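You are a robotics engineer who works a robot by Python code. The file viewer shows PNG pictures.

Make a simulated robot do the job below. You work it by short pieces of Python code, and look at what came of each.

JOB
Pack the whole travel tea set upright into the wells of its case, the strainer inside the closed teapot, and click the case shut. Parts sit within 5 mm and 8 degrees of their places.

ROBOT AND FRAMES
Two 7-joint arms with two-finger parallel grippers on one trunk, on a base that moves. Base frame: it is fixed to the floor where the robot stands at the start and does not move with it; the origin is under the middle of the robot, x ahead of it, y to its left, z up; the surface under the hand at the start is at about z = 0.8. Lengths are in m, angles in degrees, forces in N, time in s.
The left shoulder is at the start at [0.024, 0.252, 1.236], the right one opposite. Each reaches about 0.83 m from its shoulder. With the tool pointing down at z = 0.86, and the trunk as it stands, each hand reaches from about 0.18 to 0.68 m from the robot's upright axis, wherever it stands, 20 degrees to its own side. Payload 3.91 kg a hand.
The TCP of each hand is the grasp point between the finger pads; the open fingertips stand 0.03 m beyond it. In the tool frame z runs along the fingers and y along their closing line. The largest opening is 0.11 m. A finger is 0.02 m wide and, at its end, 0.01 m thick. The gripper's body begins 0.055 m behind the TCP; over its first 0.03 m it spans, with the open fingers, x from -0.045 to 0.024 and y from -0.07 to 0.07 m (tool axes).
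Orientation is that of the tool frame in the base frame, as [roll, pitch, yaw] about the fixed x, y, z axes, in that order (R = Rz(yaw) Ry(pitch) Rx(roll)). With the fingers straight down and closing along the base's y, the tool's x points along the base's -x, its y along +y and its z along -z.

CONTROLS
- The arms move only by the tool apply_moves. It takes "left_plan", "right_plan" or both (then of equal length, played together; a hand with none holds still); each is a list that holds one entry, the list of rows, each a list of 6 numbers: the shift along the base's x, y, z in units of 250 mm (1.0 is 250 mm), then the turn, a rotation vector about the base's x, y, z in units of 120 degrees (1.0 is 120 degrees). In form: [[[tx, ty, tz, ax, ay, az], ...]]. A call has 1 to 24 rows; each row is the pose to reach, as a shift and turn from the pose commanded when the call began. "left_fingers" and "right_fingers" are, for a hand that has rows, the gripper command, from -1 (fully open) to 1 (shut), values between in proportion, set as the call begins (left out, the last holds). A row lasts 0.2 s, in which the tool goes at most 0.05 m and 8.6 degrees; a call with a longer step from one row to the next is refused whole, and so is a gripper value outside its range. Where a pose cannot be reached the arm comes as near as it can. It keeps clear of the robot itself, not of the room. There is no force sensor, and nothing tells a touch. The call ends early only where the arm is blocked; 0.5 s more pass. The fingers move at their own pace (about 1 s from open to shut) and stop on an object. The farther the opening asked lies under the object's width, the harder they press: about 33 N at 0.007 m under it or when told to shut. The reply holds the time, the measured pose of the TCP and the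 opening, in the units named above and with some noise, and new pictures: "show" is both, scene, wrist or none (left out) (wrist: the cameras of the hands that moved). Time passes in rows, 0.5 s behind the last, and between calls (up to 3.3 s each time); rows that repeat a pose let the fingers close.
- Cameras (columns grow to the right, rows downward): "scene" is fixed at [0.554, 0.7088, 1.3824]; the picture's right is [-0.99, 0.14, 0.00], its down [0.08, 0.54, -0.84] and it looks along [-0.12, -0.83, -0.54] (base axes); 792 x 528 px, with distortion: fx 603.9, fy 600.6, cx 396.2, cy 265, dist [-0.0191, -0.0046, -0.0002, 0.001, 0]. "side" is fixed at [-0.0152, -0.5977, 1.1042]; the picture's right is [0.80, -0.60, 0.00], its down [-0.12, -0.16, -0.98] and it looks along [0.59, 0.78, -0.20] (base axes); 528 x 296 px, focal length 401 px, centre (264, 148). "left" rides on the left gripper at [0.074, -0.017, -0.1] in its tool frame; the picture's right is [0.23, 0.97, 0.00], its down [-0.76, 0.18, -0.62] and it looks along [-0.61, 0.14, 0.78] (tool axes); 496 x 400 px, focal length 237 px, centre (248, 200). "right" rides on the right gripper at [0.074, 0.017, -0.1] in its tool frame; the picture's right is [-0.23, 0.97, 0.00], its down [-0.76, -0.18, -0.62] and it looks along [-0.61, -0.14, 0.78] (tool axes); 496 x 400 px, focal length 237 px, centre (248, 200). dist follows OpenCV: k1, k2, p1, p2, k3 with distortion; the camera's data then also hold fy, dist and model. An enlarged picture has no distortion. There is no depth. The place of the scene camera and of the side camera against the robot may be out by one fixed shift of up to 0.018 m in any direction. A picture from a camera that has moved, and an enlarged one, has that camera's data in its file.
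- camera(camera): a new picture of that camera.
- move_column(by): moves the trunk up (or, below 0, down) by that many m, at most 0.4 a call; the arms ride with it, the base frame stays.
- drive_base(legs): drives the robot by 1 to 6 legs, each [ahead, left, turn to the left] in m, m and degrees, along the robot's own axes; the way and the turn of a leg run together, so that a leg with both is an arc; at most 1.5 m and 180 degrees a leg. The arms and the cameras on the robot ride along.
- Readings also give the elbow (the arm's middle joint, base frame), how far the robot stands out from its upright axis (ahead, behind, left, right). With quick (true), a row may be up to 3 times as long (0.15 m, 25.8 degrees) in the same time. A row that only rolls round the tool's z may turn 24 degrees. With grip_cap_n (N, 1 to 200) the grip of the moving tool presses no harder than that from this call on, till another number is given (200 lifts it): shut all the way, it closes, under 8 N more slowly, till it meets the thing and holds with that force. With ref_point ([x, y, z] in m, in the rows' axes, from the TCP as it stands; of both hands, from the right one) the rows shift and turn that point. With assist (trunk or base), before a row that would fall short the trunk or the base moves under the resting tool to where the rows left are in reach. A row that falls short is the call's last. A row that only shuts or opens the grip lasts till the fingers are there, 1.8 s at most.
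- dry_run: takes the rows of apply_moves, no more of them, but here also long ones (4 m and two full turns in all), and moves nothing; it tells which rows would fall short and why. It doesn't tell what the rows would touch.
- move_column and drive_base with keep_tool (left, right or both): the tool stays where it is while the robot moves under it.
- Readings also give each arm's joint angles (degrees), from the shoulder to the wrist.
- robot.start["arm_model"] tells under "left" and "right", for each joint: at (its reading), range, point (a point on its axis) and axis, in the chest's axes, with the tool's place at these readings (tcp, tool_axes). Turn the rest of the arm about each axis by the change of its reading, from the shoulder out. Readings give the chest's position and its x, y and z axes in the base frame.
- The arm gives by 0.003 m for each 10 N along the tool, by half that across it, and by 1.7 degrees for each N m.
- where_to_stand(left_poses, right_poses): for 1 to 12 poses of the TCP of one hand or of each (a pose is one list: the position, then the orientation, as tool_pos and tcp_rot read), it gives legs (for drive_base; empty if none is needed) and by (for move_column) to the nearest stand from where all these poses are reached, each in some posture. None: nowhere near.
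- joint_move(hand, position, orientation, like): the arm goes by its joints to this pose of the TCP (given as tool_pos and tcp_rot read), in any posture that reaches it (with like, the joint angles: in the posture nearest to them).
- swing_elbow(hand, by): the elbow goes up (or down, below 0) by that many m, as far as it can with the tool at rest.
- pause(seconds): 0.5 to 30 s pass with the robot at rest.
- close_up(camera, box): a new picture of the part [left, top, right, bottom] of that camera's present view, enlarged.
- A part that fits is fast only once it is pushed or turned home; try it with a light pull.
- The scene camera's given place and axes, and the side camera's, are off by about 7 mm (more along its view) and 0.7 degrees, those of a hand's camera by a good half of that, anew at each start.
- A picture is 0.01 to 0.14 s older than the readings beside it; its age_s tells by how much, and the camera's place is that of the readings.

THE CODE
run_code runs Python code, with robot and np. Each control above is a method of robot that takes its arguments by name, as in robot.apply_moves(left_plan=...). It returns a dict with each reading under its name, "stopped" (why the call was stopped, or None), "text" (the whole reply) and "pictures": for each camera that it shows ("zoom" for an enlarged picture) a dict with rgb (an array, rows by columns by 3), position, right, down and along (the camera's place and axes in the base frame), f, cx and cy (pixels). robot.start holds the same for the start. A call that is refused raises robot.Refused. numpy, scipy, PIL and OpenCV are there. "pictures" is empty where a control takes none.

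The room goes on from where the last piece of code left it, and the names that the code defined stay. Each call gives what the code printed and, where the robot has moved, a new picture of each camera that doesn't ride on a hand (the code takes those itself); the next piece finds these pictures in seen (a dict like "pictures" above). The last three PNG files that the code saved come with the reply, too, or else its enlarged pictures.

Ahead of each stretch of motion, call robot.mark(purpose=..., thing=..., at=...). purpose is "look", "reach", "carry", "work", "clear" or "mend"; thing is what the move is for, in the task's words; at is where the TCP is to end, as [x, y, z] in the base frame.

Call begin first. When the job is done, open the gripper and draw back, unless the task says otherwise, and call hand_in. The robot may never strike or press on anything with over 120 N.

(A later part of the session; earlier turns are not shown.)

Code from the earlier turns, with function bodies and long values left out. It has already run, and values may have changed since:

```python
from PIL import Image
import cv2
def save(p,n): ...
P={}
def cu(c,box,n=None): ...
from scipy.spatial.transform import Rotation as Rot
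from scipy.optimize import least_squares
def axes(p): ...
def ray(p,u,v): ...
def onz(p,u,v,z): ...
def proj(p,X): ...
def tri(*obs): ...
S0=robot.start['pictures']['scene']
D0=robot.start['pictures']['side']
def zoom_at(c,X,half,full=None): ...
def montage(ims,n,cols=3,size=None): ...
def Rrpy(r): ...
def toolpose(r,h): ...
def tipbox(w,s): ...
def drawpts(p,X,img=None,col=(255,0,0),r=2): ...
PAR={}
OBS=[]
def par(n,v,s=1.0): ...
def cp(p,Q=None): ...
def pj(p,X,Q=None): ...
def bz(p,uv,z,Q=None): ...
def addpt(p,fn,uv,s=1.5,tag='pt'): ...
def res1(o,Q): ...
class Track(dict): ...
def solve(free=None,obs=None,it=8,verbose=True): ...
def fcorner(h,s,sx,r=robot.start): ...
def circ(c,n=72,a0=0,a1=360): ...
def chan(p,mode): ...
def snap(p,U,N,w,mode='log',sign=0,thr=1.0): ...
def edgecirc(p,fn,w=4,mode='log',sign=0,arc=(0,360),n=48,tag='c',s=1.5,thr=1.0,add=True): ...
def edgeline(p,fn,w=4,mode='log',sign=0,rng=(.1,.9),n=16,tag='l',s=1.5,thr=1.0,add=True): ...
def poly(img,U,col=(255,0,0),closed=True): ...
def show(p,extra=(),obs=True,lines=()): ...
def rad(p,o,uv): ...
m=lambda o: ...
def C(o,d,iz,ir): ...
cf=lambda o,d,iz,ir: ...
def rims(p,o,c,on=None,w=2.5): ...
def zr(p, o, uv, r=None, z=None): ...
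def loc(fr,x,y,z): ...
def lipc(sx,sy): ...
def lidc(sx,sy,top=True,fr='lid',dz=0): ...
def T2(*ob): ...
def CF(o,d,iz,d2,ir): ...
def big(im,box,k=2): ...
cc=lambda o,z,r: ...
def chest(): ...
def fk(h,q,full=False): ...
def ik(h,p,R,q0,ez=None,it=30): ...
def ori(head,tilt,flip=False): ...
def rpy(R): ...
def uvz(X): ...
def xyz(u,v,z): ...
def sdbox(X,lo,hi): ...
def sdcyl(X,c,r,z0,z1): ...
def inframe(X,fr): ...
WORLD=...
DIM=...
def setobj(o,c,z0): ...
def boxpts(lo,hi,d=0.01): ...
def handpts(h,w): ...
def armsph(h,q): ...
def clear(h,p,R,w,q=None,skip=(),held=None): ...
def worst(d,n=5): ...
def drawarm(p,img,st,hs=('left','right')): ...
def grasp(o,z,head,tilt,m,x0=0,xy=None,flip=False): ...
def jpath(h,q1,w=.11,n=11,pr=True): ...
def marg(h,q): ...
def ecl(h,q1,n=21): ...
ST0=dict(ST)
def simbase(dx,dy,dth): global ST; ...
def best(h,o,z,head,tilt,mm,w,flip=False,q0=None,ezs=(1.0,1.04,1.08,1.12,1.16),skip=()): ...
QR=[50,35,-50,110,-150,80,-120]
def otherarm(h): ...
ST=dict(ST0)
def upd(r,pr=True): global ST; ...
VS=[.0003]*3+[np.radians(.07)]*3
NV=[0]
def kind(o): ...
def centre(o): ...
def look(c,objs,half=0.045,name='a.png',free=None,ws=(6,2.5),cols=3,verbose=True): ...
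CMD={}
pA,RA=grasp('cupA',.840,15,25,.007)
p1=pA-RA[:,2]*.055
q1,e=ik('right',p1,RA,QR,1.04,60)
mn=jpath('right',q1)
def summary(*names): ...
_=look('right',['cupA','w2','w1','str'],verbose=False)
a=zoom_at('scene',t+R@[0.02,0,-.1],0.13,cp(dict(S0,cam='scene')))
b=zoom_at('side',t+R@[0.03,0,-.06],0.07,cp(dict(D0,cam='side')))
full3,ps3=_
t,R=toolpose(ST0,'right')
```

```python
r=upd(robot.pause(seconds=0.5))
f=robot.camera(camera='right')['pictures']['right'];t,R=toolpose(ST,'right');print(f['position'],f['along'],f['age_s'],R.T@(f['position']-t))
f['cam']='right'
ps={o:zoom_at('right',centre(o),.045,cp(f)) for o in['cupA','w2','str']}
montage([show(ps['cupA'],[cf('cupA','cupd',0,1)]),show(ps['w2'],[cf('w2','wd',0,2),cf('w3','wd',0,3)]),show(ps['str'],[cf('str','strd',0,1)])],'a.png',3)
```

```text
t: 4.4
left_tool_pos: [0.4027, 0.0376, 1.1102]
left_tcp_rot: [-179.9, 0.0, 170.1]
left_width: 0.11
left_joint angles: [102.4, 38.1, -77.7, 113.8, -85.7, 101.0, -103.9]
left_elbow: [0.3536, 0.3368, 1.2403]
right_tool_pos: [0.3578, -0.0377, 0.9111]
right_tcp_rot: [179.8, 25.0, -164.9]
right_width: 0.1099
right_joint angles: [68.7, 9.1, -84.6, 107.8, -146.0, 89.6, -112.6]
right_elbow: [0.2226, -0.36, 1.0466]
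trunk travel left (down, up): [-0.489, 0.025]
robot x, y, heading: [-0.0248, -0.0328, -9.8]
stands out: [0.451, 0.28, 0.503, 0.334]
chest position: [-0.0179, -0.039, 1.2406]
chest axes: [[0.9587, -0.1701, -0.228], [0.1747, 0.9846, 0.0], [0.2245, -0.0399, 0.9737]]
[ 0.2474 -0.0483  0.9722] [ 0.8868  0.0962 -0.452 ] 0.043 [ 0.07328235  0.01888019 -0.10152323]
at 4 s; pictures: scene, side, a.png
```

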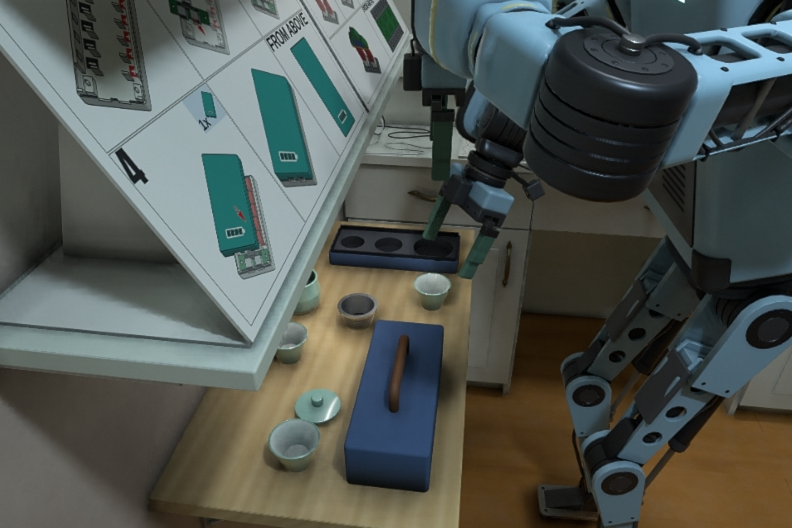

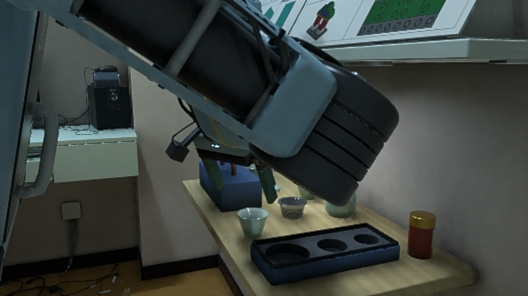

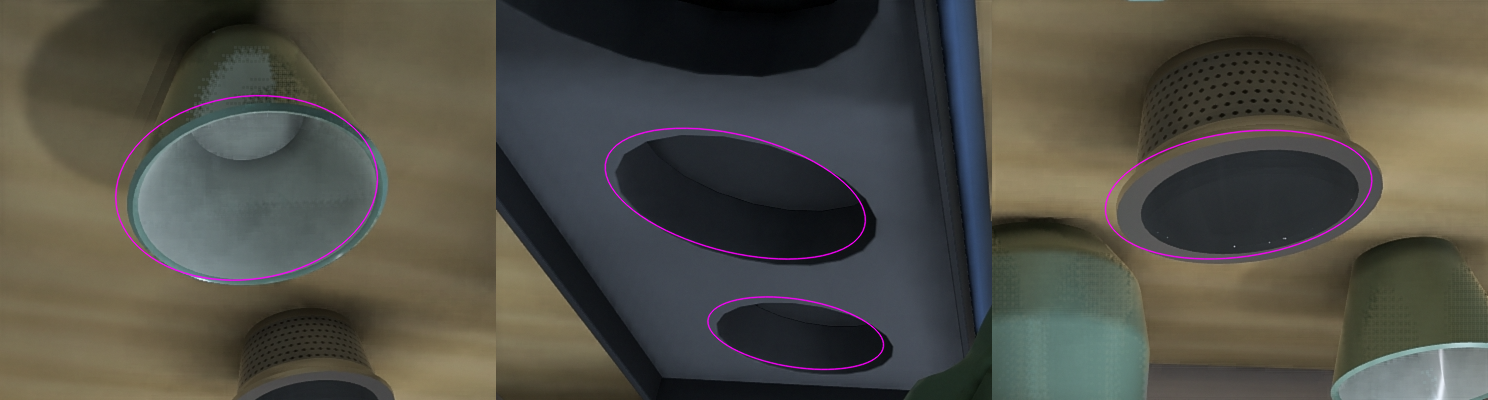

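```python
MOUNT={}
for h in['left','right']:
    t,R=toolpose(ST0,h);MOUNT[h]=(R.T@(P[h]['position']-t),axes(P[h])@R)
def retie(p,t,R=None):
    h=p['cam'];m,M=MOUNT[h];Rc=axes(p).T@M
    p.setdefault('pos_given',p['position']);p['position']=np.array(t)+Rc@m
    return p
for o in OBS:
    v=o['p'].get('view')
    if v=='v_1left': retie(o['p'],[0.4033,0.0395,1.1105])
    if v=='v_2right': retie(o['p'],[0.2917,-0.2233,1.1101])
for v in['v_1left','v_2right']:
    p=[o['p'] for o in OBS if o['p'].get('view')==v][0];print(v,((p['pos_given']-p['position'])*1000).round(1))
_zoom_at=zoom_at
def fullpic(c):
    f=robot.camera(camera=c)['pictures'][c];f['cam']=c
    if c in MOUNT: retie(f,ST[c+'_tool_pos'])
    return f
def zm(c,X,half,full=None):
    full=full or fullpic(c);p=_zoom_at(c,X,half,cp(full))
    if c in MOUNT: retie(p,ST[c+'_tool_pos'])
    if 'view' in full: p['view']=full['view']
    return p
def look(c,objs,half=0.045,name='a.png',free=None,ws=(7,4,2.5),cols=3,verbose=False):
    full=fullpic(c);NV[0]+=1;vn='v_%d%s'%(NV[0],c)
    if c in MOUNT: par(vn,[0]*6,VS);full['view']=vn;print('given-tied',((full['pos_given']-full['position'])*1000).round(1))
    ps={o:zm(c,centre(o),half,full) for o in objs}
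    for w in ws:
        OBS[:]=[o for o in OBS if not any(o['p'] is p for p in ps.values())]
        for o,p in ps.items(): rims(p,kind(o),c,o,w)
        solve(free and free+[vn]*(vn in PAR),verbose=(w==ws[-1] and verbose),it=4)
    if name: montage([full['rgb']]+[show(p) for p in ps.values()],name,cols)
    if vn in PAR: print(vn,(PAR[vn]*1000).round(1))
    return full,ps
solve(verbose=False)
_=look('right',['cupA','w2','w3','str','pot'],verbose=True)
```

```text
v_1left [-1.2 -3.5 -2. ]
v_2right [ 0.2 -0.3  1.3]
given-tied [-0.4  1.4  2.2]
cam_left [-0.3 -0.8  3.3 -0.1  1.2 -8.9] +- [0.3 0.4 0.5 1.4 1.4 1.1]
cam_right [ 0.4 -1.5 -5.6  3.6 -5.7 -2.3] +- [0.2 0.4 0.5 1.  1.1 1. ]
cam_scene [  0.5   4.1 -10.2 -12.1   3.4   2.9] +- [0.8 0.7 1.3 0.7 0.9 0.8]
cam_side [ 1.5 -1.5  4.1  1.4 -2.1 -3.1] +- [0.8 0.6 1.  0.5 1.  0.7]
fing [ 9.6 55.8 29.9] +- [0.1 0.2 0.4]
tz [799.5] +- [1.3]
cupA [389.8 -28. ] +- [0.2 0.2]
cupB [612.7  63.6] +- [0.4 0.4]
cupC [603.7 247.5] +- [0.5 0.5]
str [508.6  -1.5] +- [0.3 0.3]
pot [596. -54.] +- [0.4 0.3]
plid [576.6 168.8] +- [0.4 0.4]
cad [ 563.6 -258.8] +- [0.5 0.4]
w1 [ 361.7 -159.9] +- [0.3 0.3]
w2 [ 437.5 -181.6] +- [0.3 0.3]
w3 [ 499.9 -199.4] +- [0.4 0.3]
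cupd [839.9  29.4  27. ] +- [0.5 0.  0. ]
strd [831.9  30.3  24.8] +- [0.5 0.1 0.1]
potd [855.9  30.9  27.8] +- [0.5 0.1 0.1]
plidd [806.5  29.4] +- [0.6 0.1]
cadd [869.1  19.7] +- [0.5 0.2]
wd [822.7  34.7  24.6  21. ] +- [0.6 0.1 0.  0. ]
case [ 424.7 -178.1 -273.8] +- [0.5 0.6 4. ]
lip [108.1  43.4 831.4] +- [0.3 0.5 0.7]
lid [ 473.7  193.  1291.9] +- [0.7 0.8 4.9]
lidd [109.7  46.  862.4] +- [0.7 0.5 1.1]
v_4right [-0.1  0.1 -0.2  0.3 -0.2  0.4]
at 4 s; pictures: a.png
```

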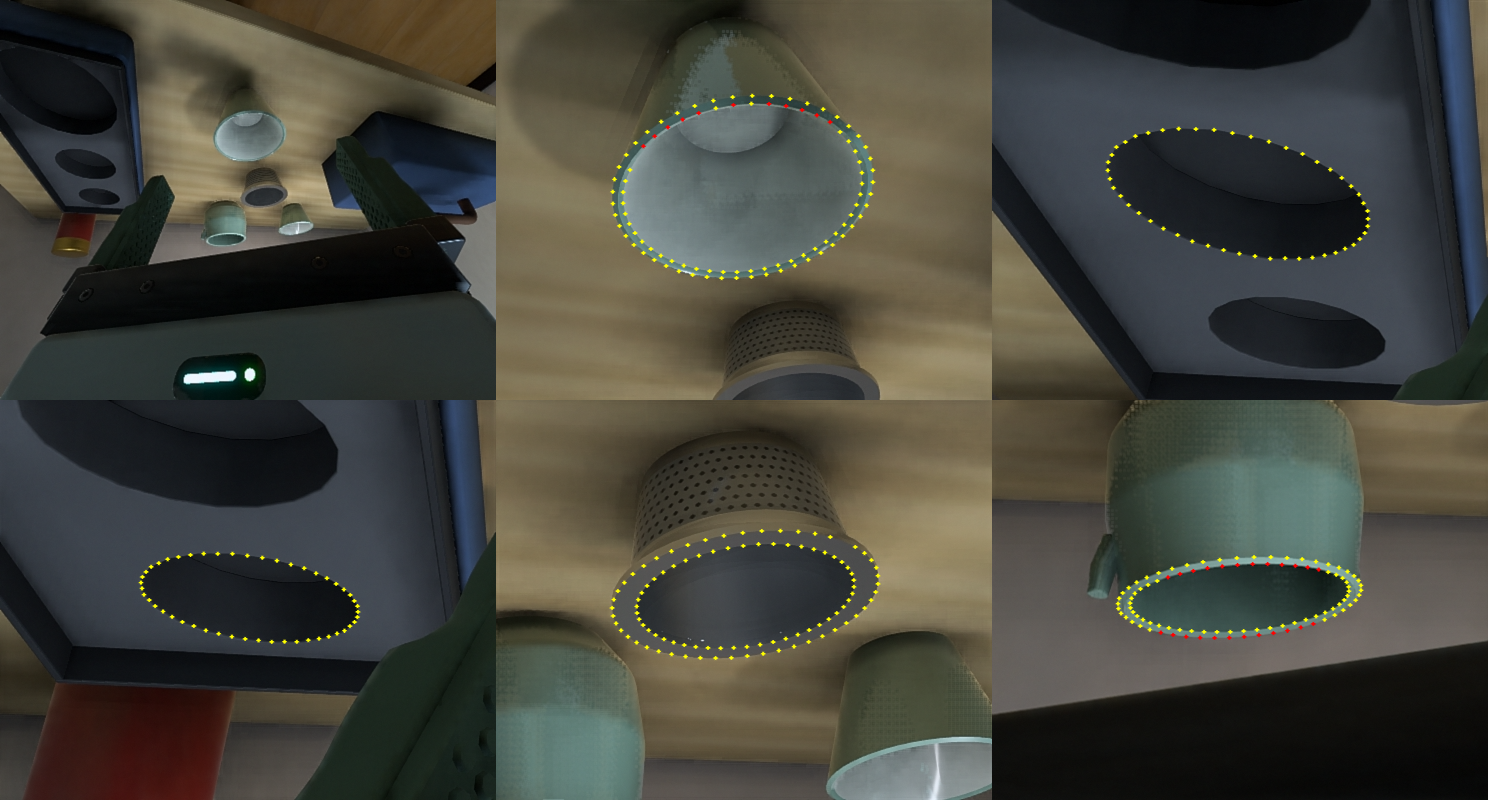

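```python
for n in PAR:
    if n.startswith('v_'): print(n,(PAR[n]*1000).round(1))
from scipy.spatial.transform import Slerp
def build(h,wps,vmax=0.035,amax=7.0,blend=0.03,vend=0.006,vstart=0.012,acc=0.012,hold=0,start=None):
    """polyline through poses, corners rounded; returns poses per 0.2 s row"""
    p0,R0=start or CMD[h];Ps=[np.array(p0)]+[np.array(w[0]) for w in wps];Rs=Rot.from_matrix([R0]+[w[1] for w in wps])
    K=vmax/np.radians(amax)
    L=np.array([max(np.linalg.norm(Ps[i+1]-Ps[i]),K*(Rs[i+1]*Rs[i].inv()).magnitude(),1e-5) for i in range(len(wps))]);S=np.r_[0,np.cumsum(L)]
    bl=[0]+[min((w[2] if len(w)>2 else blend),L[i]/2 if i else L[i]*.8,L[i+1]/2 if i+2<len(wps) else L[i+1]*.8) for i,w in enumerate(wps[:-1])]+[0]
    sl=Slerp(S,Rs);PP=np.array(Ps)
    def lin(s): s=np.clip(s,0,S[-1]);return np.array([np.interp(s,S,PP[:,k]) for k in range(3)]),sl(s)
    def at(s):
        for i in range(1,len(S)-1):
            b=bl[i]
            if b>0 and abs(s-S[i])<b:
                k=(s-S[i]+b)/(2*b);(a,Ra),(c,Rc),(m_,Rm)=lin(S[i]-b),lin(S[i]+b),lin(S[i])
                rv=(1-k)**2*(Ra*Rm.inv()).as_rotvec()+k*k*(Rc*Rm.inv()).as_rotvec()
                return (1-k)**2*a+2*k*(1-k)*m_+k*k*c,(Rot.from_rotvec(rv)*Rm).as_matrix()
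        a,Ra=lin(s);return a,Ra.as_matrix()
    n=1
    while True:
        i=np.arange(n);v=np.minimum(np.minimum(vstart+acc*i,vend+acc*0.6*(n-1-i)),vmax)
        if v.sum()>=S[-1]: break
        n+=1
    out=[at(s) for s in np.cumsum(v)*S[-1]/v.sum()]
    return out+[out[-1]]*hold
def rows(h,path):
    p0,R0=CMD[h];return [[list(map(float,np.r_[(p-p0)/0.25,np.degrees(Rot.from_matrix(R@R0.T).as_rotvec())/120])) for p,R in path]]
def check(h,path,w,skip=(),held=None,ez=None,every=1,pr=True):
    otherarm(h);q=np.array(ST[h+'_joint angles']);D={};mm=999
    for i,(p,R) in enumerate(path):
        q,e=ik(h,p,R,q,ez);mm=min(mm,marg(h,q))
        if e>1e-3: print('  ik fail row',i,round(e,4))
        d=clear(h,p,R,w,q,skip,held)
        for k,v in d.items():
            if v<D.get(k,(9,))[0]: D[k]=(v,i)
    if pr: print(len(path),'rows; margin %.0f;'%mm,'end q',q.round(0),'elbow',fk(h,q,True)[2][3].round(3),'\n  ',', '.join(f'{k[0]}/{k[1]} {v[0]*1000:.0f}@{v[1]}' for k,v in sorted(D.items(),key=lambda x:x[1][0])[:7]))
    return D
def gval(w): return float(np.clip(1-2*w/0.11,-1,1))
def go(h,path,width=None,cap=None,**kw):
    a={h+'_plan':rows(h,path)}
    if width is not None: a[h+'_fingers']=gval(width)
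    if cap: a['grip_cap_n']=cap
    r=robot.apply_moves(**a,**kw);upd(r,False);CMD[h]=path[-1];t,R=toolpose(ST,h)
    print('t',r['t'],'stopped',r['stopped'],'| err mm',((t-CMD[h][0])*1000).round(1),'deg',np.degrees(Rot.from_matrix(R@CMD[h][1].T).as_rotvec()).round(1),'w',ST[h+'_width'],'q',ST[h+'_joint angles'],'elbow',ST[h+'_elbow'],'chest z',ST['chest position'][2])
    if r['stopped']: print(r['text'])
    return r
def dry(h,path): print('dry:',robot.dry_run(**{h+'_plan':rows(h,path)})['text'])
def heldpts(c,R,r0,r1,z0,z1):
    # points of an upright round part, tool frame; c = TCP position it is held from
    X=np.vstack([circ([c[1][0],c[1][1],z0+(z1-z0)*k,r0+(r1-r0)*k],24) for k in np.linspace(0,1,5)]);return (X-c[0])@R
for o in DIM: setobj(o,PAR[o],0.8)
pA,RA=grasp('cupA',.840,15,25,.007)
path=build('right',[(pA,RA)],vmax=.02);check('right',path,.085);dry('right',path)
```

```text
v_0left [ 0.2  0.2 -0.1 -0.8  0.7 -1.2]
v_0right [ 0.3 -0.   0.1  0.2  0.9  0.7]
v_1left [-0.3 -0.3  0.2  0.9 -1.   1.5]
v_2right [-0.2  0.1  0.1 -0.9 -0.8 -0.9]
v_3right [0. 0. 0. 0. 0. 0.]
v_4right [-0.1  0.1 -0.2  0.3 -0.2  0.4]
5 rows; margin 15; end q [  66.    7.  -87.   98. -149.   82. -115.] elbow [ 0.219 -0.348  1.037] 
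   fing/cupA 13@3, fing/table 29@4, fing/case 34@4, arm/other 51@3, body/other 57@0, body/cupA 66@4, body/case 69@4
dry: every row is in reach
at 4 s; pictures: scene, side
```

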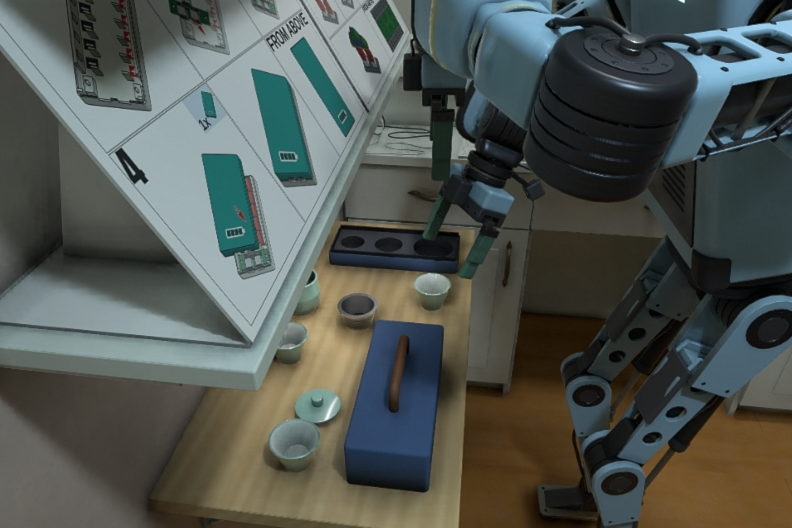

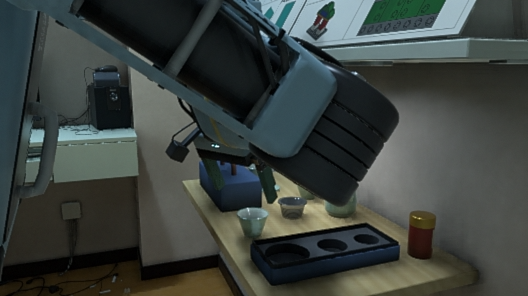

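```python
robot.mark(purpose='reach',thing='cup',at=pA.round(3).tolist())
go('right',path,width=.076)
t,R=toolpose(ST,'right')
if np.linalg.norm(t-pA)<0.002:
    go('right',[CMD['right']],width=0,cap=12)
a=zm('right',centre('cupA'),.05);b=zm('scene',centre('cupA'),.05);c=zm('side',centre('cupA'),.05)
montage([show(x,[cf('cupA','cupd',0,1)]) for x in(a,c,b)],'a.png',3)
```

```text
t 5.7 stopped None | err mm [-0.4  1.   0.8] deg [0.2 0.  0.2] w 0.0757 q [66.7, 7.2, -87.6, 97.8, -148.6, 81.2, -114.9] elbow [0.2186, -0.3483, 1.0386] chest z 1.2406
t 7.6 stopped None | err mm [-0.4  1.   1.2] deg [0.3 0.1 0.2] w 0.0583 q [66.8, 7.2, -87.5, 97.8, -148.6, 81.2, -114.8] elbow [0.2186, -0.3483, 1.0386] chest z 1.2406
at 8 s; pictures: scene, side
```

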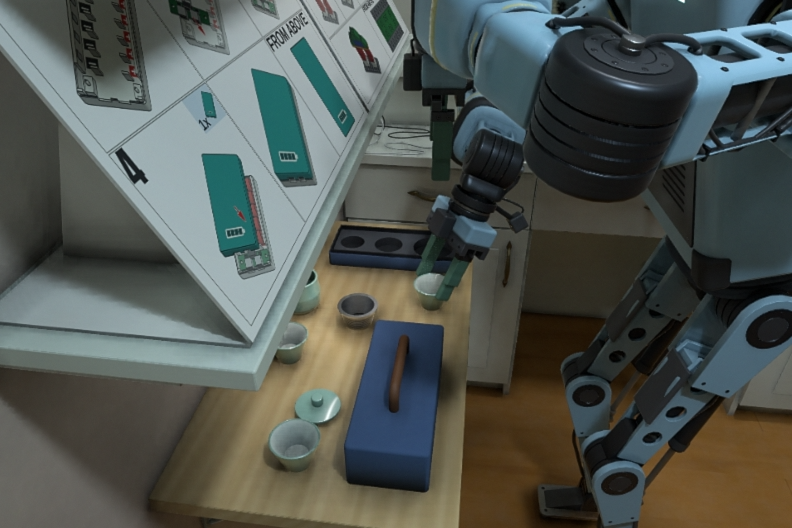

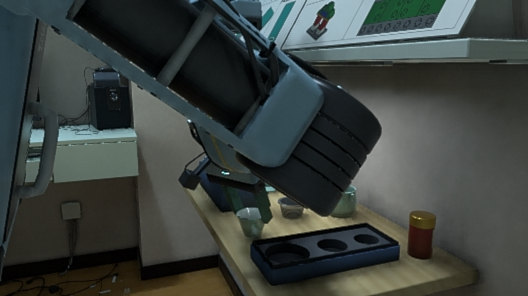

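View /workdir/runs/start0/a.png

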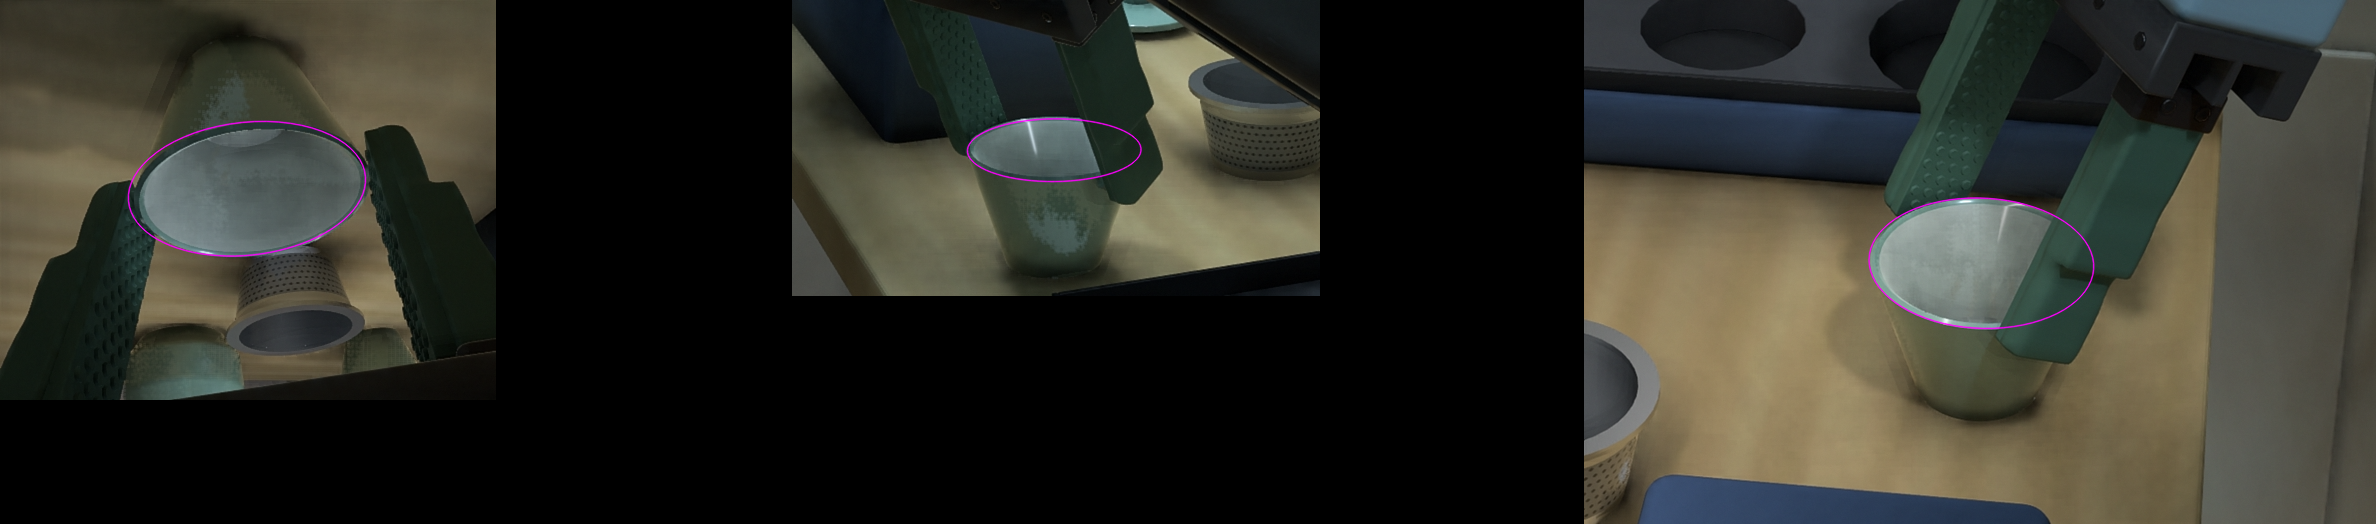

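```python
def inhand(h,c):
    t,R=toolpose(ST,h);v=R.T@(np.array(c)-t);v[1]=0;return v
def tcpfor(c,R,v): return np.array(c)-R@v
vA=inhand('right',centre('cupA'));print(vA)
WORLD.pop('cupA')
Rw=ori(8,25);w2=PAR['w2']
pf=tcpfor([*w2,.8462],Rw,vA);up=np.array([0,0,1.])
held=heldpts((pA,PAR['cupA']),RA,.0165,.0294,.8,.84)
path=build('right',[(pA+up*.055,RA,.02),(pf+up*.049,Rw,.018),(pf+up*.022,Rw)],vmax=.03)
check('right',path,.058,held=held,skip=[('held','table')]);dry('right',path)
robot.mark(purpose='carry',thing='cup',at=pf.round(3).tolist())
go('right',path)
t,R=toolpose(ST,'right');c=t+R@vA;print('rim centre',c.round(4),'well',w2.round(4))
def views(h,X,half,circs,name='a.png',cams=None):
    ims=[]
    for c in cams or [h,'side','scene']:
        p=zm(c,X,half);im=show(p,circs);im=(255*(im/255)**.75).astype(np.uint8);ims.append(im);VW[c]=p
    H=max(i.shape[0] for i in ims);Image.fromarray(np.hstack([np.pad(i,((0,H-i.shape[0]),(0,0),(0,0))) for i in ims])).save(name)
VW={}
views('right',c-up*.02,.055,[[*c,.0294],[c[0],c[1],c[2]-.04,.0163],cf('w2','wd',0,2)])
```

```text
[0.00043215 0.         0.02422424]
11 rows; margin 16; end q [  70.   27.  -80.  105. -141.   78. -122.] elbow [ 0.192 -0.46   1.069] 
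   held/case -2@10, arm/shelf 23@8, fing/case 27@10, body/other 35@3, arm/other 36@2, fing/table 41@0, arm/poster 42@7
dry: every row is in reach
t 10.3 stopped None | err mm [-0.9 -1.9 -0.6] deg [-0.1  0.2 -0. ] w 0.0292 q [69.0, 27.3, -79.1, 104.9, -141.6, 78.3, -122.1] elbow [0.1913, -0.4622, 1.067] chest z 1.2401
rim centre [ 0.4365 -0.1836  0.8675] well [ 0.4375 -0.1816]
at 12 s; pictures: scene, side, a.png
```

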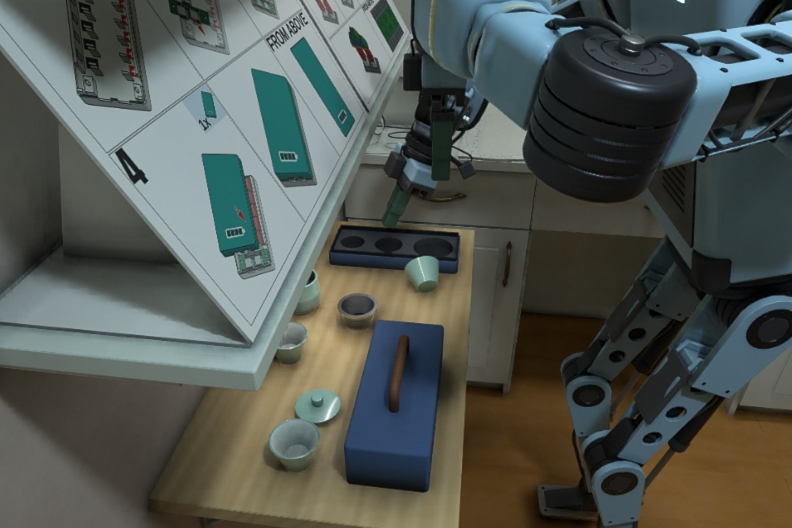

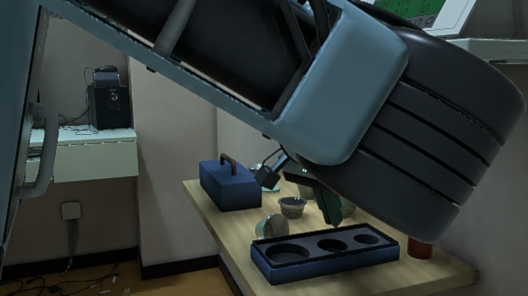

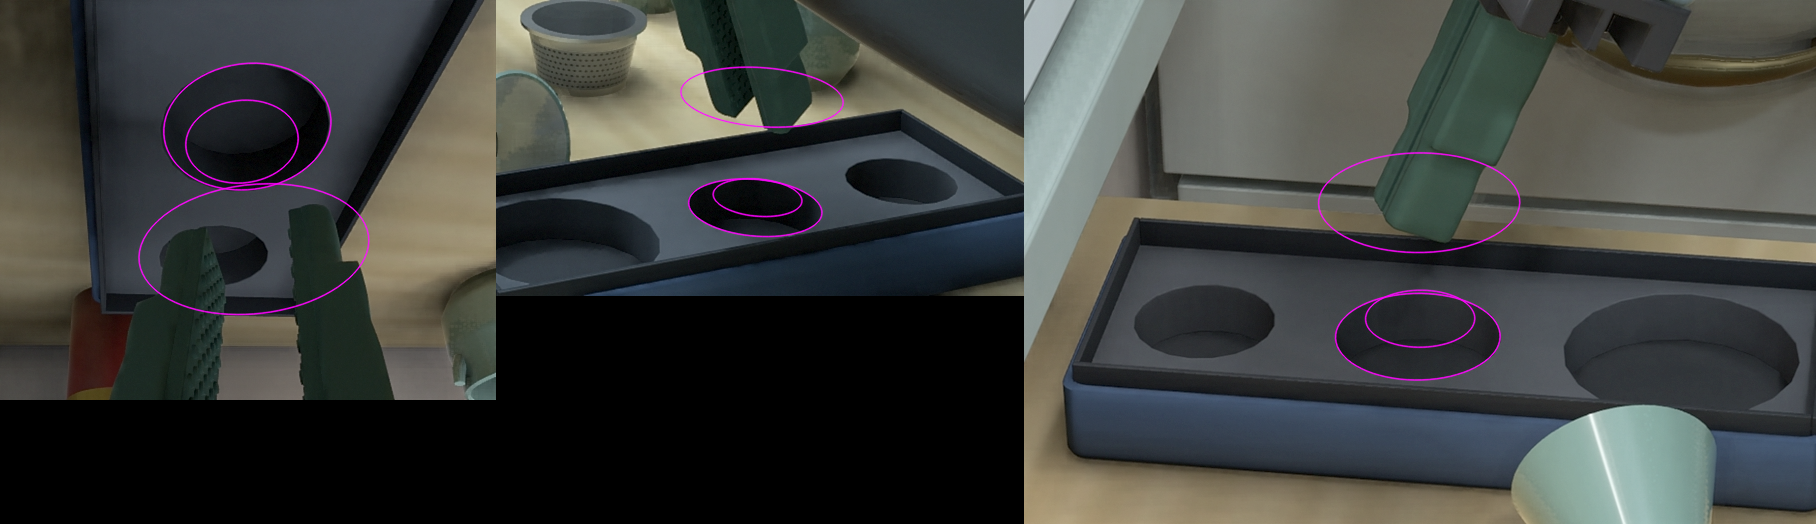

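```python
print([ (p*1000).round(0).tolist() for p,R in path])
r=robot.camera(camera='right');print(r['taken'],r['text'])
X=np.array([0.39,-0.08,0.825])
a=zm('scene',X,.06);b=zm('side',X,.06);f=fullpic('left');c=zm('left',X,.06,f);f2=fullpic('right')
montage([show(a,[cf('w1','wd',0,1)]),b['rgb'],show(c,[cf('w1','wd',0,1)]),f2['rgb']],'a.png',2)
FALL=dict(scene=a,side=b,left=c)
print(((f['pos_given']-f['position'])*1000).round(1),((f2['pos_given']-f2['position'])*1000).round(1))
```

```text
[[380.0, -30.0, 872.0], [380.0, -30.0, 895.0], [383.0, -40.0, 914.0], [391.0, -65.0, 916.0], [400.0, -93.0, 916.0], [408.0, -120.0, 917.0], [417.0, -147.0, 917.0], [424.0, -172.0, 917.0], [427.0, -182.0, 907.0], [428.0, -183.0, 896.0], [428.0, -183.0, 890.0]]
 taken
[-0.9 -1.8 -1.4] [1.1 0.8 1.2]
at 12 s; pictures: a.png
```

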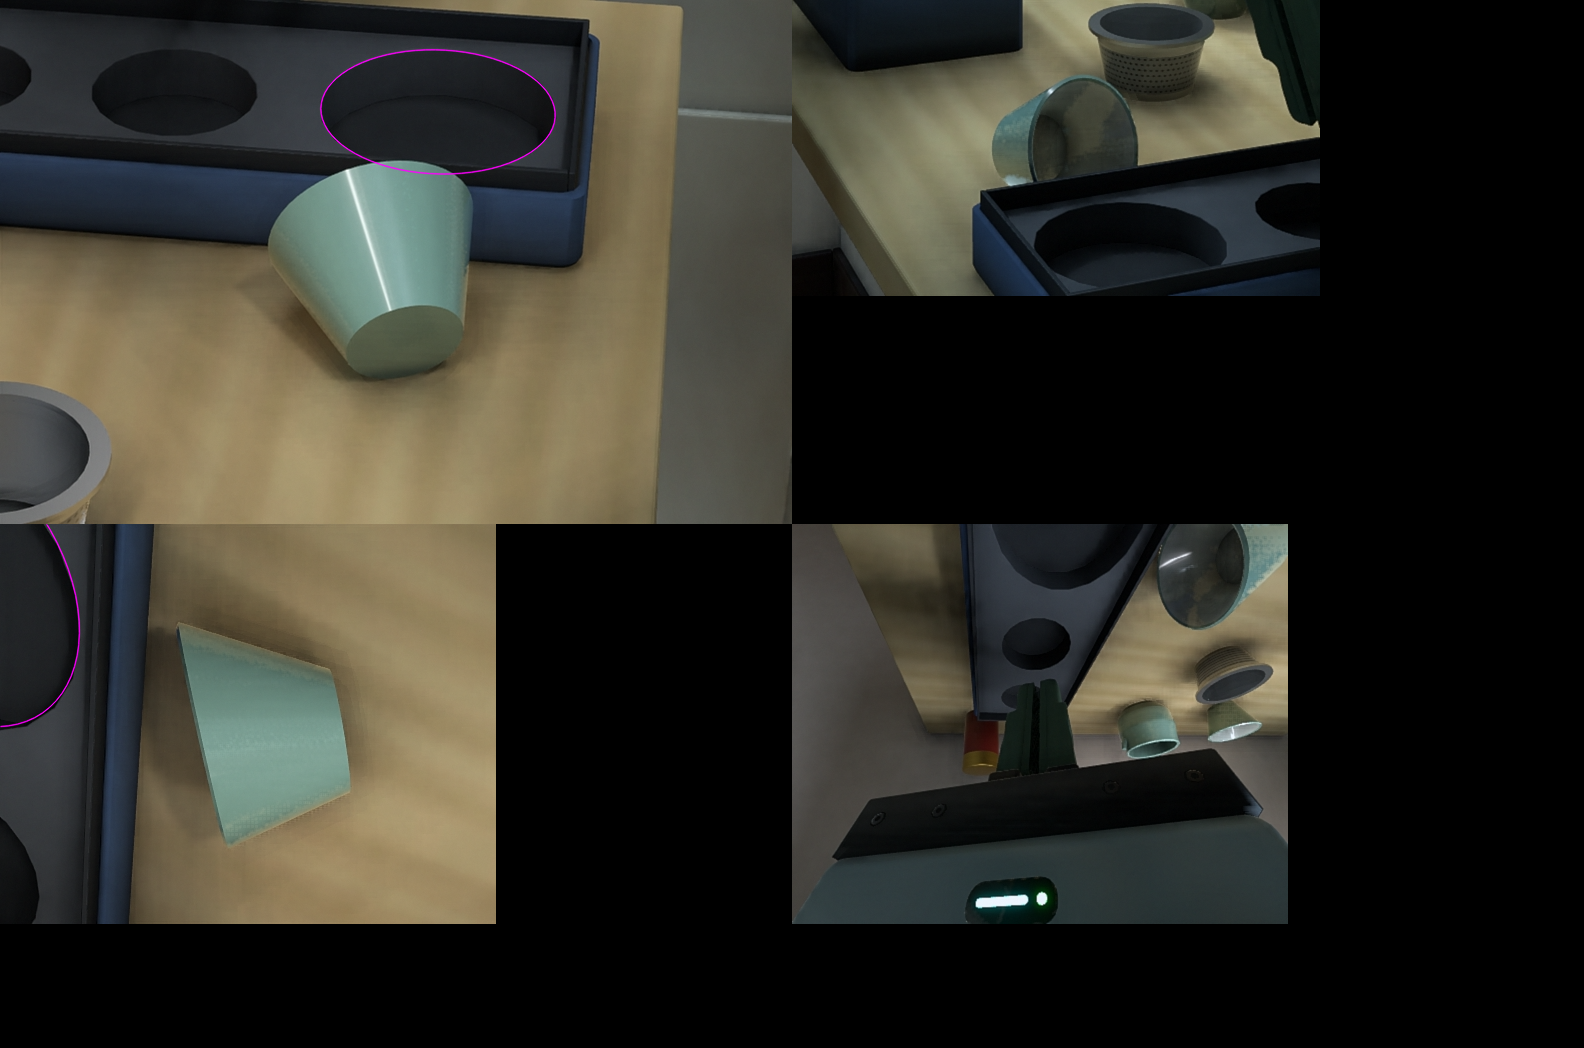

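```python
def axv(az,el): return np.array([np.cos(el)*np.cos(az),np.cos(el)*np.sin(az),np.sin(el)])
def circ3(c,n,r,N=72,a0=0,a1=360):
    n=np.array(n)/np.linalg.norm(n);e1=np.cross([0,1,0] if abs(n[2])>.7 else [0,0,1],n);e1/=np.linalg.norm(e1);e2=np.cross(n,e1)
    a=np.radians(np.linspace(a0,a1,N,endpoint=False));return np.array(c)+r*(np.cos(a)[:,None]*e1+np.sin(a)[:,None]*e2)
def curvedist(U,uv):
    A=U;B=np.roll(U,-1,0);d=B-A;t=np.clip(((uv[:,None]-A)*d).sum(2)/(d*d).sum(1),0,1);E=uv[:,None]-(A+t[...,None]*d)
    D=np.linalg.norm(E,axis=2);i=D.argmin(1);k=np.arange(len(uv));return D[k,i]*np.sign(d[i,0]*E[k,i,1]-d[i,1]*E[k,i,0])
def snap3(p,c,n,r,w,mode,sign,arc=(0,360),N=48,thr=2):
    U=pj(p,circ3(c,n,r,N,*arc))-.5;T=pj(p,circ3(c,n,r,N,arc[0]+.5,arc[1]+.5))-.5-U;Nn=np.c_[T[:,1],-T[:,0]];Nn/=np.linalg.norm(Nn,axis=1)[:,None]
    Nn*=np.sign(((U-pj(p,np.array(c)))*Nn).sum(1))[:,None];return snap(p,U,Nn,w,mode,sign,thr)
def fitpose(x0,specs,ws=(8,4,2.5),prior=None,name=None):
    """x=(centre, tilt rotvec a,b about base n0); specs: (pic, offset along axis, radius, mode, sign, arc)"""
    c0,n0=np.array(x0[0],float),np.array(x0[1],float);e1=np.cross([0,1,0] if abs(n0[2])>.7 else [0,0,1],n0);e1/=np.linalg.norm(e1);e2=np.cross(n0,e1)
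    def dec(x): n=n0+x[3]*e1+x[4]*e2;return c0+x[:3],n/np.linalg.norm(n)
    x=np.zeros(5);pr=np.array(prior or [.01,.01,.01,.3,.3])
    for w in ws:
        c,n=dec(x);E=[snap3(p,c+o*n,n,r,w,mo,sg,arc) for p,o,r,mo,sg,arc in specs]
        def f(x):
            c,n=dec(x);return np.concatenate([curvedist(pj(s[0],circ3(c+s[1]*n,n,s[2],120)),e) for s,e in zip(specs,E) if len(e)]+[x/pr])
        x=least_squares(f,x,loss='cauchy',f_scale=max(.7,w/4),x_scale=[.001]*3+[.02]*2).x
    c,n=dec(x);ims={}
    for s,e in zip(specs,E):
        im=ims.setdefault(id(s[0]),(255*(s[0]['rgb']/255)**.75).astype(np.uint8));poly(im,pj(s[0],circ3(c+s[1]*n,n,s[2])),(255,0,255))
        for u,v in e: cv2.circle(im,(int((u-.5)*16),int((v-.5)*16)),20,(255,255,0),-1,cv2.LINE_AA,4)
    if name: strip(list(ims.values()),name)
    return c,n
def strip(ims,name):
    H=max(i.shape[0] for i in ims)
    if sum(i.shape[1] for i in ims)>1900: return montage(ims,name,2)
    Image.fromarray(np.hstack([np.pad(i,((0,H-i.shape[0]),(0,0),(0,0))) for i in ims])).save(name)
rc=T2((FALL['side'],291,135),(FALL['left'],204,211));bc=T2((FALL['scene'],405,343),(FALL['left'],341,207));print(rc,bc)
n=rc[0]-bc[0];print(np.linalg.norm(n));n/=np.linalg.norm(n)
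FALL['right']=zm('right',rc[0],.05)
cF,nF=fitpose((rc[0],n),[(FALL['side'],0,.027,'teal',1,(0,360)),(FALL['right'],0,.027,'teal',1,(0,360)),(FALL['right'],0,.0294,'teal',-1,(0,360)),(FALL['scene'],-.04,.0163,'lum',0,(0,180))],name='a.png')
print(cF.round(4),uvz(cF).round(4),nF.round(3),'az',np.degrees(np.arctan2(nF[1],nF[0])),'el',np.degrees(np.arcsin(nF[2])))
print(circ3(cF,nF,.0294)[:,2].min(),circ3(cF-.04*nF,nF,.0163)[:,2].min())
```

```text
(array([ 0.3933, -0.0918,  0.8335]), [np.float64(0.7), np.float64(0.7)]) (array([ 0.3917, -0.0548,  0.8159]), [np.float64(0.3), np.float64(0.3)])
0.04100390225332221
[ 0.393  -0.0934  0.8296] [0.4036 0.0157 0.8296] [ 0.051 -0.936  0.347] az -86.87933349899754 el 20.328969479593102
0.8020496774109898 0.8004373303117901
at 12 s; pictures: a.png
```

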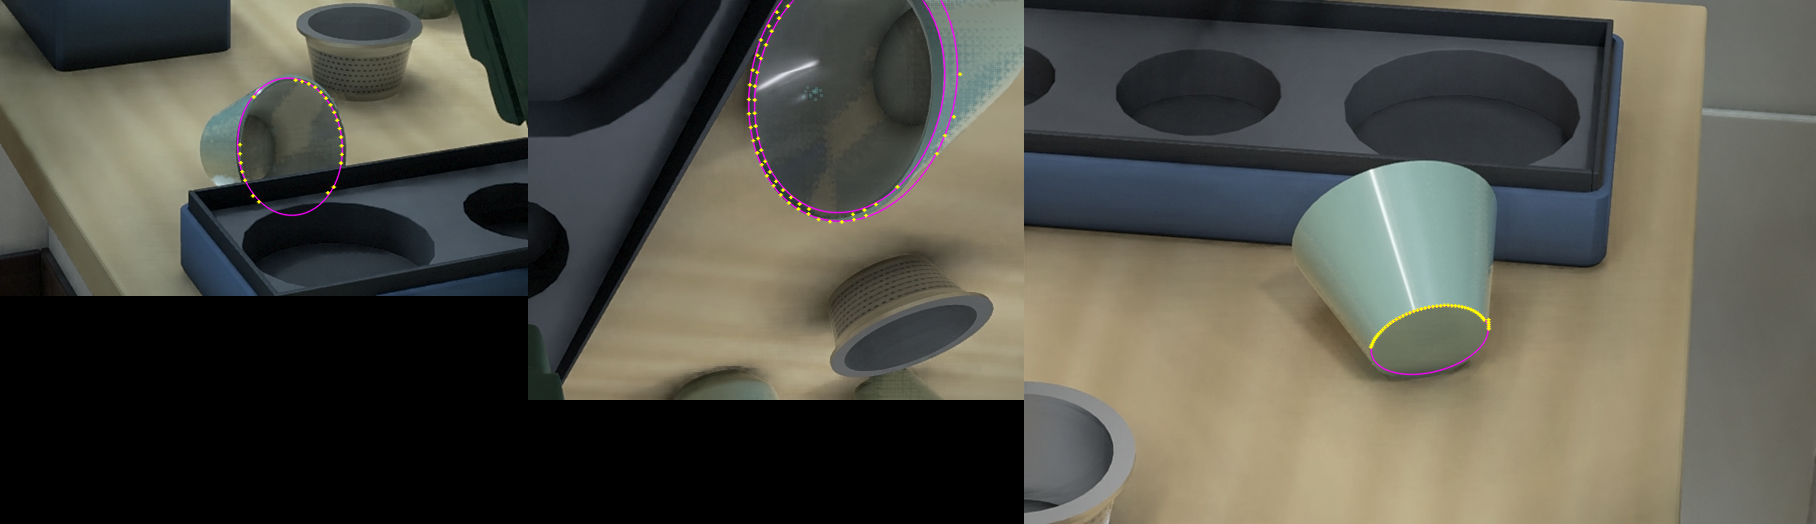

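```python
FALL['right']['view']='v_tmp'
pts={'right':[(222,95),(240,20),(258,190),(305,220),(370,195),(410,110),(414,50)],'side':[(236,150),(250,98),(289,76),(330,100),(345,145)],'scene':[(269,243),(290,200),(340,173),(400,161),(450,172),(472,205)],'left':[(178,100),(230,322)]}
ptb={'scene':[(346,352),(370,317),(420,305),(455,313),(464,330)]}
def f(x):
    c=x[:3];n=axv(x[3],x[4])
    return np.concatenate([curvedist(pj(FALL[k],circ3(c,n,.0294,120)),np.array(v,float)) for k,v in pts.items()]+[curvedist(pj(FALL[k],circ3(c-.04*n,n,x[5],120)),np.array(v,float)) for k,v in ptb.items()])
s=least_squares(f,[*cF,-1.5,.35,.0165],x_scale=[.001]*3+[.02]*2+[.001],loss='soft_l1');print(s.x,s.fun.round(1))
cF,nF=s.x[:3],axv(*s.x[3:5]);print(np.degrees(s.x[3:5]),circ3(cF,nF,.0294)[:,2].min(),circ3(cF-.04*nF,nF,s.x[5])[:,2].min())
montage([show(FALL[k],lines=[circ3(cF,nF,.0294),circ3(cF-.04*nF,nF,s.x[5])]) for k in['scene','side','left','right']],'a.png',2)
p=zm('scene',cF-.03*nF,.02);Image.fromarray((255*(p['rgb']/255)**.7).astype(np.uint8)).save('b.png')
```

```text
[ 0.39422554 -0.09316831  0.82775803 -1.49047359  0.31125039  0.01664236] [ 0.4  1.5 -6.3 -0.3  1.9 -1.9  0.2  0.6  1.7 -0.4 -2.  -1.9  0.9 -2.7
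  0.3  0.  -0.3  0.5 -0.2 -1.  -0.2 -3.4  0.1  0.2  0.7]
[-85.39784646  17.83333385] 0.7997706616574524 0.7996653469897516
at 12 s; pictures: a.png, b.png
```

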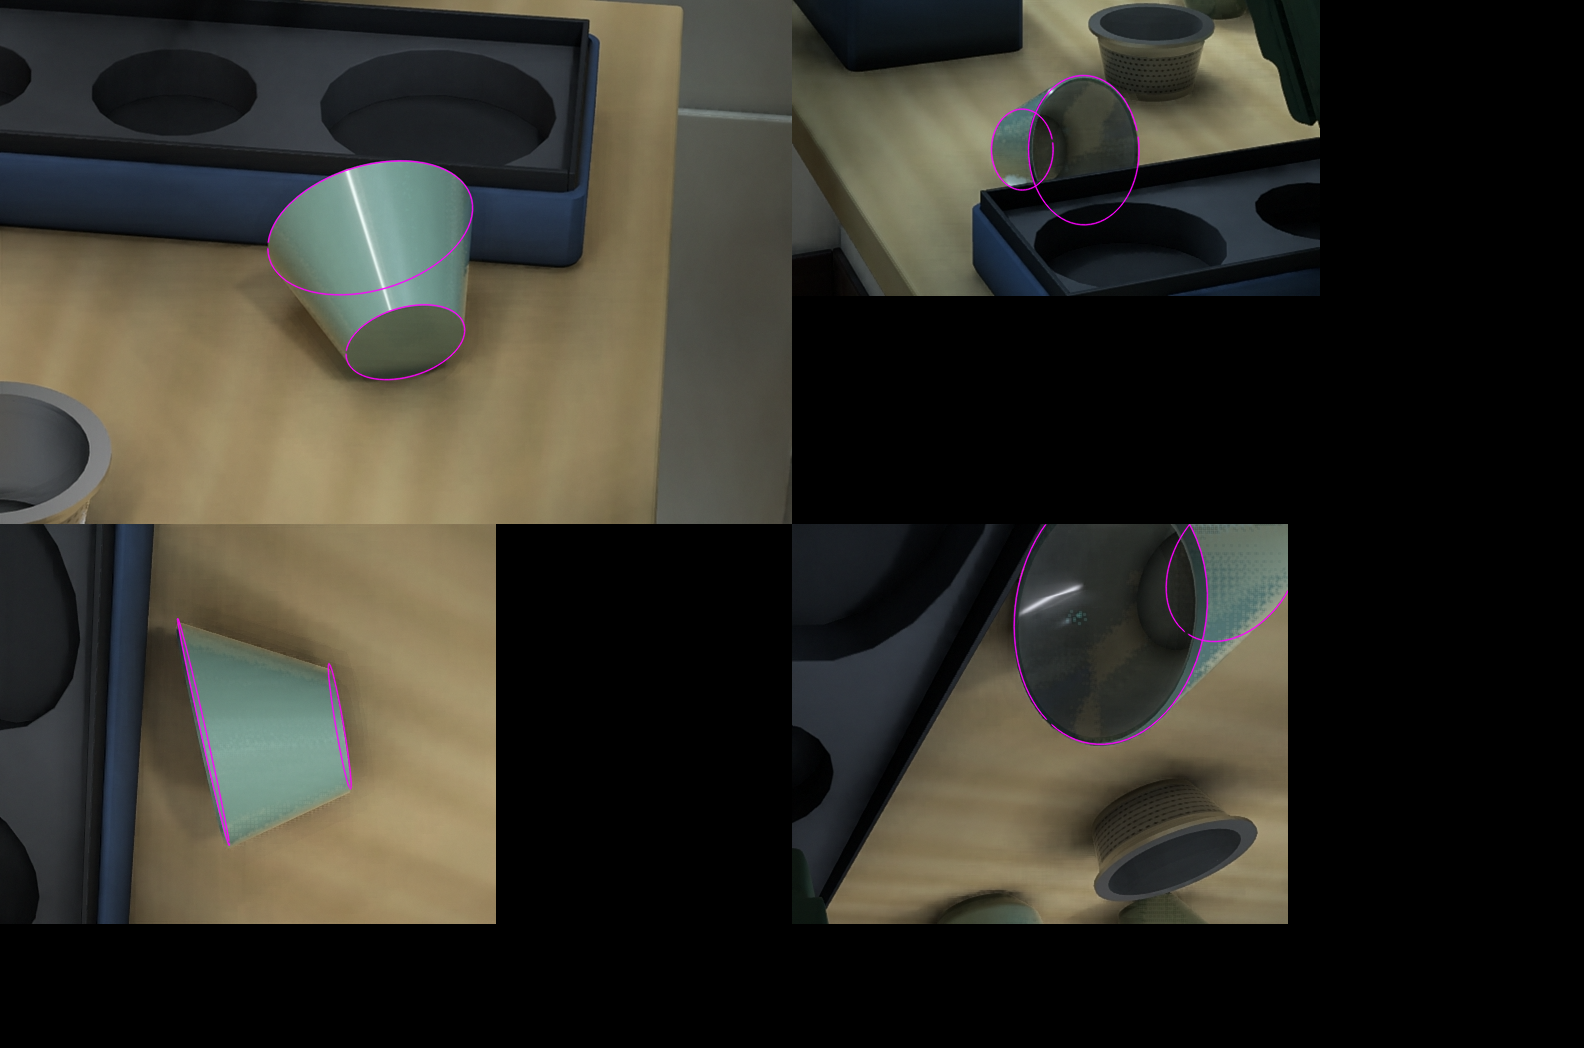

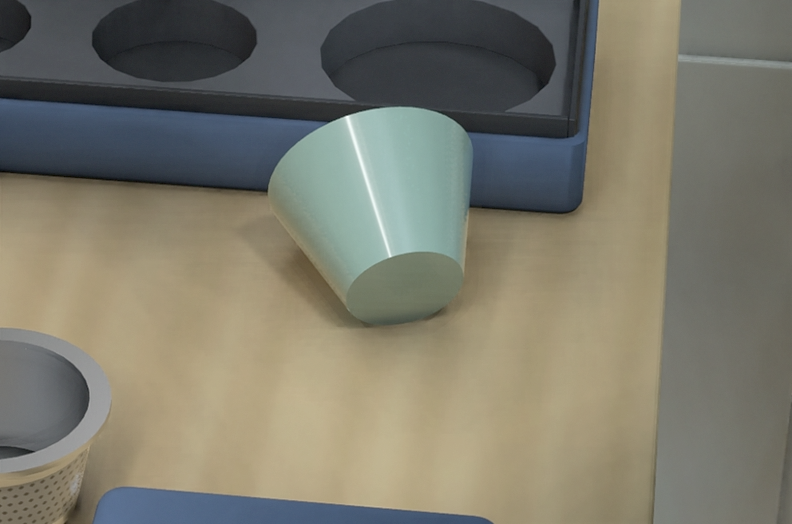

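```python
azF=np.degrees(np.arctan2(nF[1],nF[0]))
def cone(c,n,r0=.0165,r1=.0294,hh=.04): return np.vstack([circ3(c-(1-k)*hh*n,n,r0+(r1-r0)*k,36) for k in np.linspace(0,1,9)])
CP=cone(cF,nF);WORLD['cupA']=lambda X:np.linalg.norm(X[:,None]-CP[None],axis=2).min(1) if len(X)<50 else np.array([np.sqrt(((CP-x)**2).sum(1).min()) if np.linalg.norm(x-cF)<.1 else .06 for x in X])
WORLD['case']=lambda X:np.minimum(sdbox(inframe(X,PAR['case']),[-.111,-.047,.8],[.111,.047,.823]),sdbox(inframe(X,PAR['case']),[-.108,-.0435,.8],[.108,.0435,.8315]))
for tilt in (25,30,34):
    RF=ori(azF+180,tilt,True);pF=cF-RF@np.array([0,0,.03-.016])
    path=build('right',[(CMD['right'][0]+[-.02,0,.012],Rot.from_rotvec(Rot.from_matrix(RF@CMD['right'][1].T).as_rotvec()*.35).as_matrix()@CMD['right'][1]),(pF-RF[:,2]*.052,RF,.012),(pF,RF)],vmax=.035,amax=8)
    print(tilt);check('right',path,.072,skip=[('fing','table')])
    q,e=ik('right',pF,RF,[60,40,-60,110,-100,80,-40],1.05,60);print('  ',q.round(0),e)
```

```text
25
18 rows; margin 23; end q [  51.   12.  -54.   86. -124.   84.  -52.] elbow [ 0.161 -0.371  0.983] 
   arm/shelf -15@9, fing/case 1@17, fing/cupA 7@16, arm/poster 10@8, body/case 40@17, body/cupA 48@17, cam/cupA 60@0
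   [  67.   19.  -79.   86. -107.   67.  -43.] 5.600302797542605e-08
30
18 rows; margin 24; end q [  50.   13.  -53.   86. -119.   81.  -55.] elbow [ 0.156 -0.379  0.982] 
   arm/shelf -16@8, fing/case -0@17, fing/cupA 7@16, arm/poster 9@8, body/case 34@17, body/cupA 50@17, cam/cupA 60@0
   [  67.   21.  -79.   86. -102.   63.  -47.] 3.662076606220089e-08
34
18 rows; margin 24; end q [  49.   14.  -52.   85. -116.   79.  -57.] elbow [ 0.152 -0.385  0.98 ] 
   arm/shelf -18@7, fing/case -1@17, fing/cupA 7@16, arm/poster 8@7, body/case 28@17, body/cupA 51@17, body/table 60@17
   [ 67.  22. -80.  85. -97.  59. -51.] 3.25226291679407e-08
at 12 s; pictures: none, as the robot has not moved
```

```python
def slerp(R0,R1,k): return Rot.from_rotvec(Rot.from_matrix(R1@R0.T).as_rotvec()*k).as_matrix()@R0
tilt=26;RF=ori(azF+180,tilt,True);vF=np.array([-.001,0,.03-.015]);pF=cF-RF@vF
print(RF.round(2),pF.round(4))
dF=np.r_[nF[:2]/np.linalg.norm(nF[:2]),0]
pre=pF+dF*.032+up*.033
pathF=build('right',[(np.array([.385,-.165,.882]),slerp(CMD['right'][1],RF,.5)),(pre,RF,.01),(pF+dF*.008+up*.018,RF,.008),(pF,RF)],vmax=.035,amax=8,vend=.005)
check('right',pathF,.068,skip=[('fing','table')]);check('right',pathF,.068,skip=[('fing','table')],ez=1.05);dry('right',pathF)
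nT=RF.T@nF;print(nT, np.degrees(np.arccos(-nT[2])))
tl=np.degrees(np.arccos(-nT[2]))
for head in(0,8,15):
    Rw=ori(head,tl);print((Rw@nT).round(3));pw=tcpfor([*PAR['w2'],.8462],Rw,vF)
    q,e=ik('right',pw,Rw,QR,1.05,60);print(head,q.round(0),e,worst(clear('right',pw,Rw,.066,q,['cupA']),4))
```

```text
[[-0.07  1.   -0.04]
 [ 0.9   0.08  0.44]
 [ 0.44  0.   -0.9 ]] [ 0.3947 -0.0988  0.8417]
18 rows; margin 23; end q [  50.   12.  -53.   86. -123.   84.  -52.] elbow [ 0.16  -0.372  0.982] 
   fing/case 2@17, arm/shelf 3@10, fing/cupA 5@16, arm/poster 29@10, body/case 40@17, body/cupA 49@17, cam/cupA 60@0
18 rows; margin 21; end q [  67.   19.  -79.   86. -106.   67.  -44.] elbow [ 0.205 -0.417  1.05 ] 
   fing/case 2@17, arm/shelf 3@10, fing/cupA 5@16, arm/poster 29@10, body/case 40@17, body/cupA 49@17, cam/cupA 60@0
dry: every row is in reach
[-7.21357427e-01  2.10311211e-17 -6.92562966e-01] 46.166666151627744
[0. 0. 1.]
0 [  66.   28.  -92.  108. -164.   72.  -96.] 0.059314657221934686 fing/case -4, cam/case 18, fing/table 28, body/case 45
[0. 0. 1.]
8 [  65.   31.  -90.  109. -164.   64. -104.] 0.05136854288955219 fing/case -4, cam/case 18, fing/table 28, body/case 45
[0. 0. 1.]
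15 [  64.   34.  -88.  108. -164.   57. -112.] 0.03561334994384186 fing/case -4, cam/case 19, fing/table 28, body/case 45
at 12 s; pictures: scene, side
```

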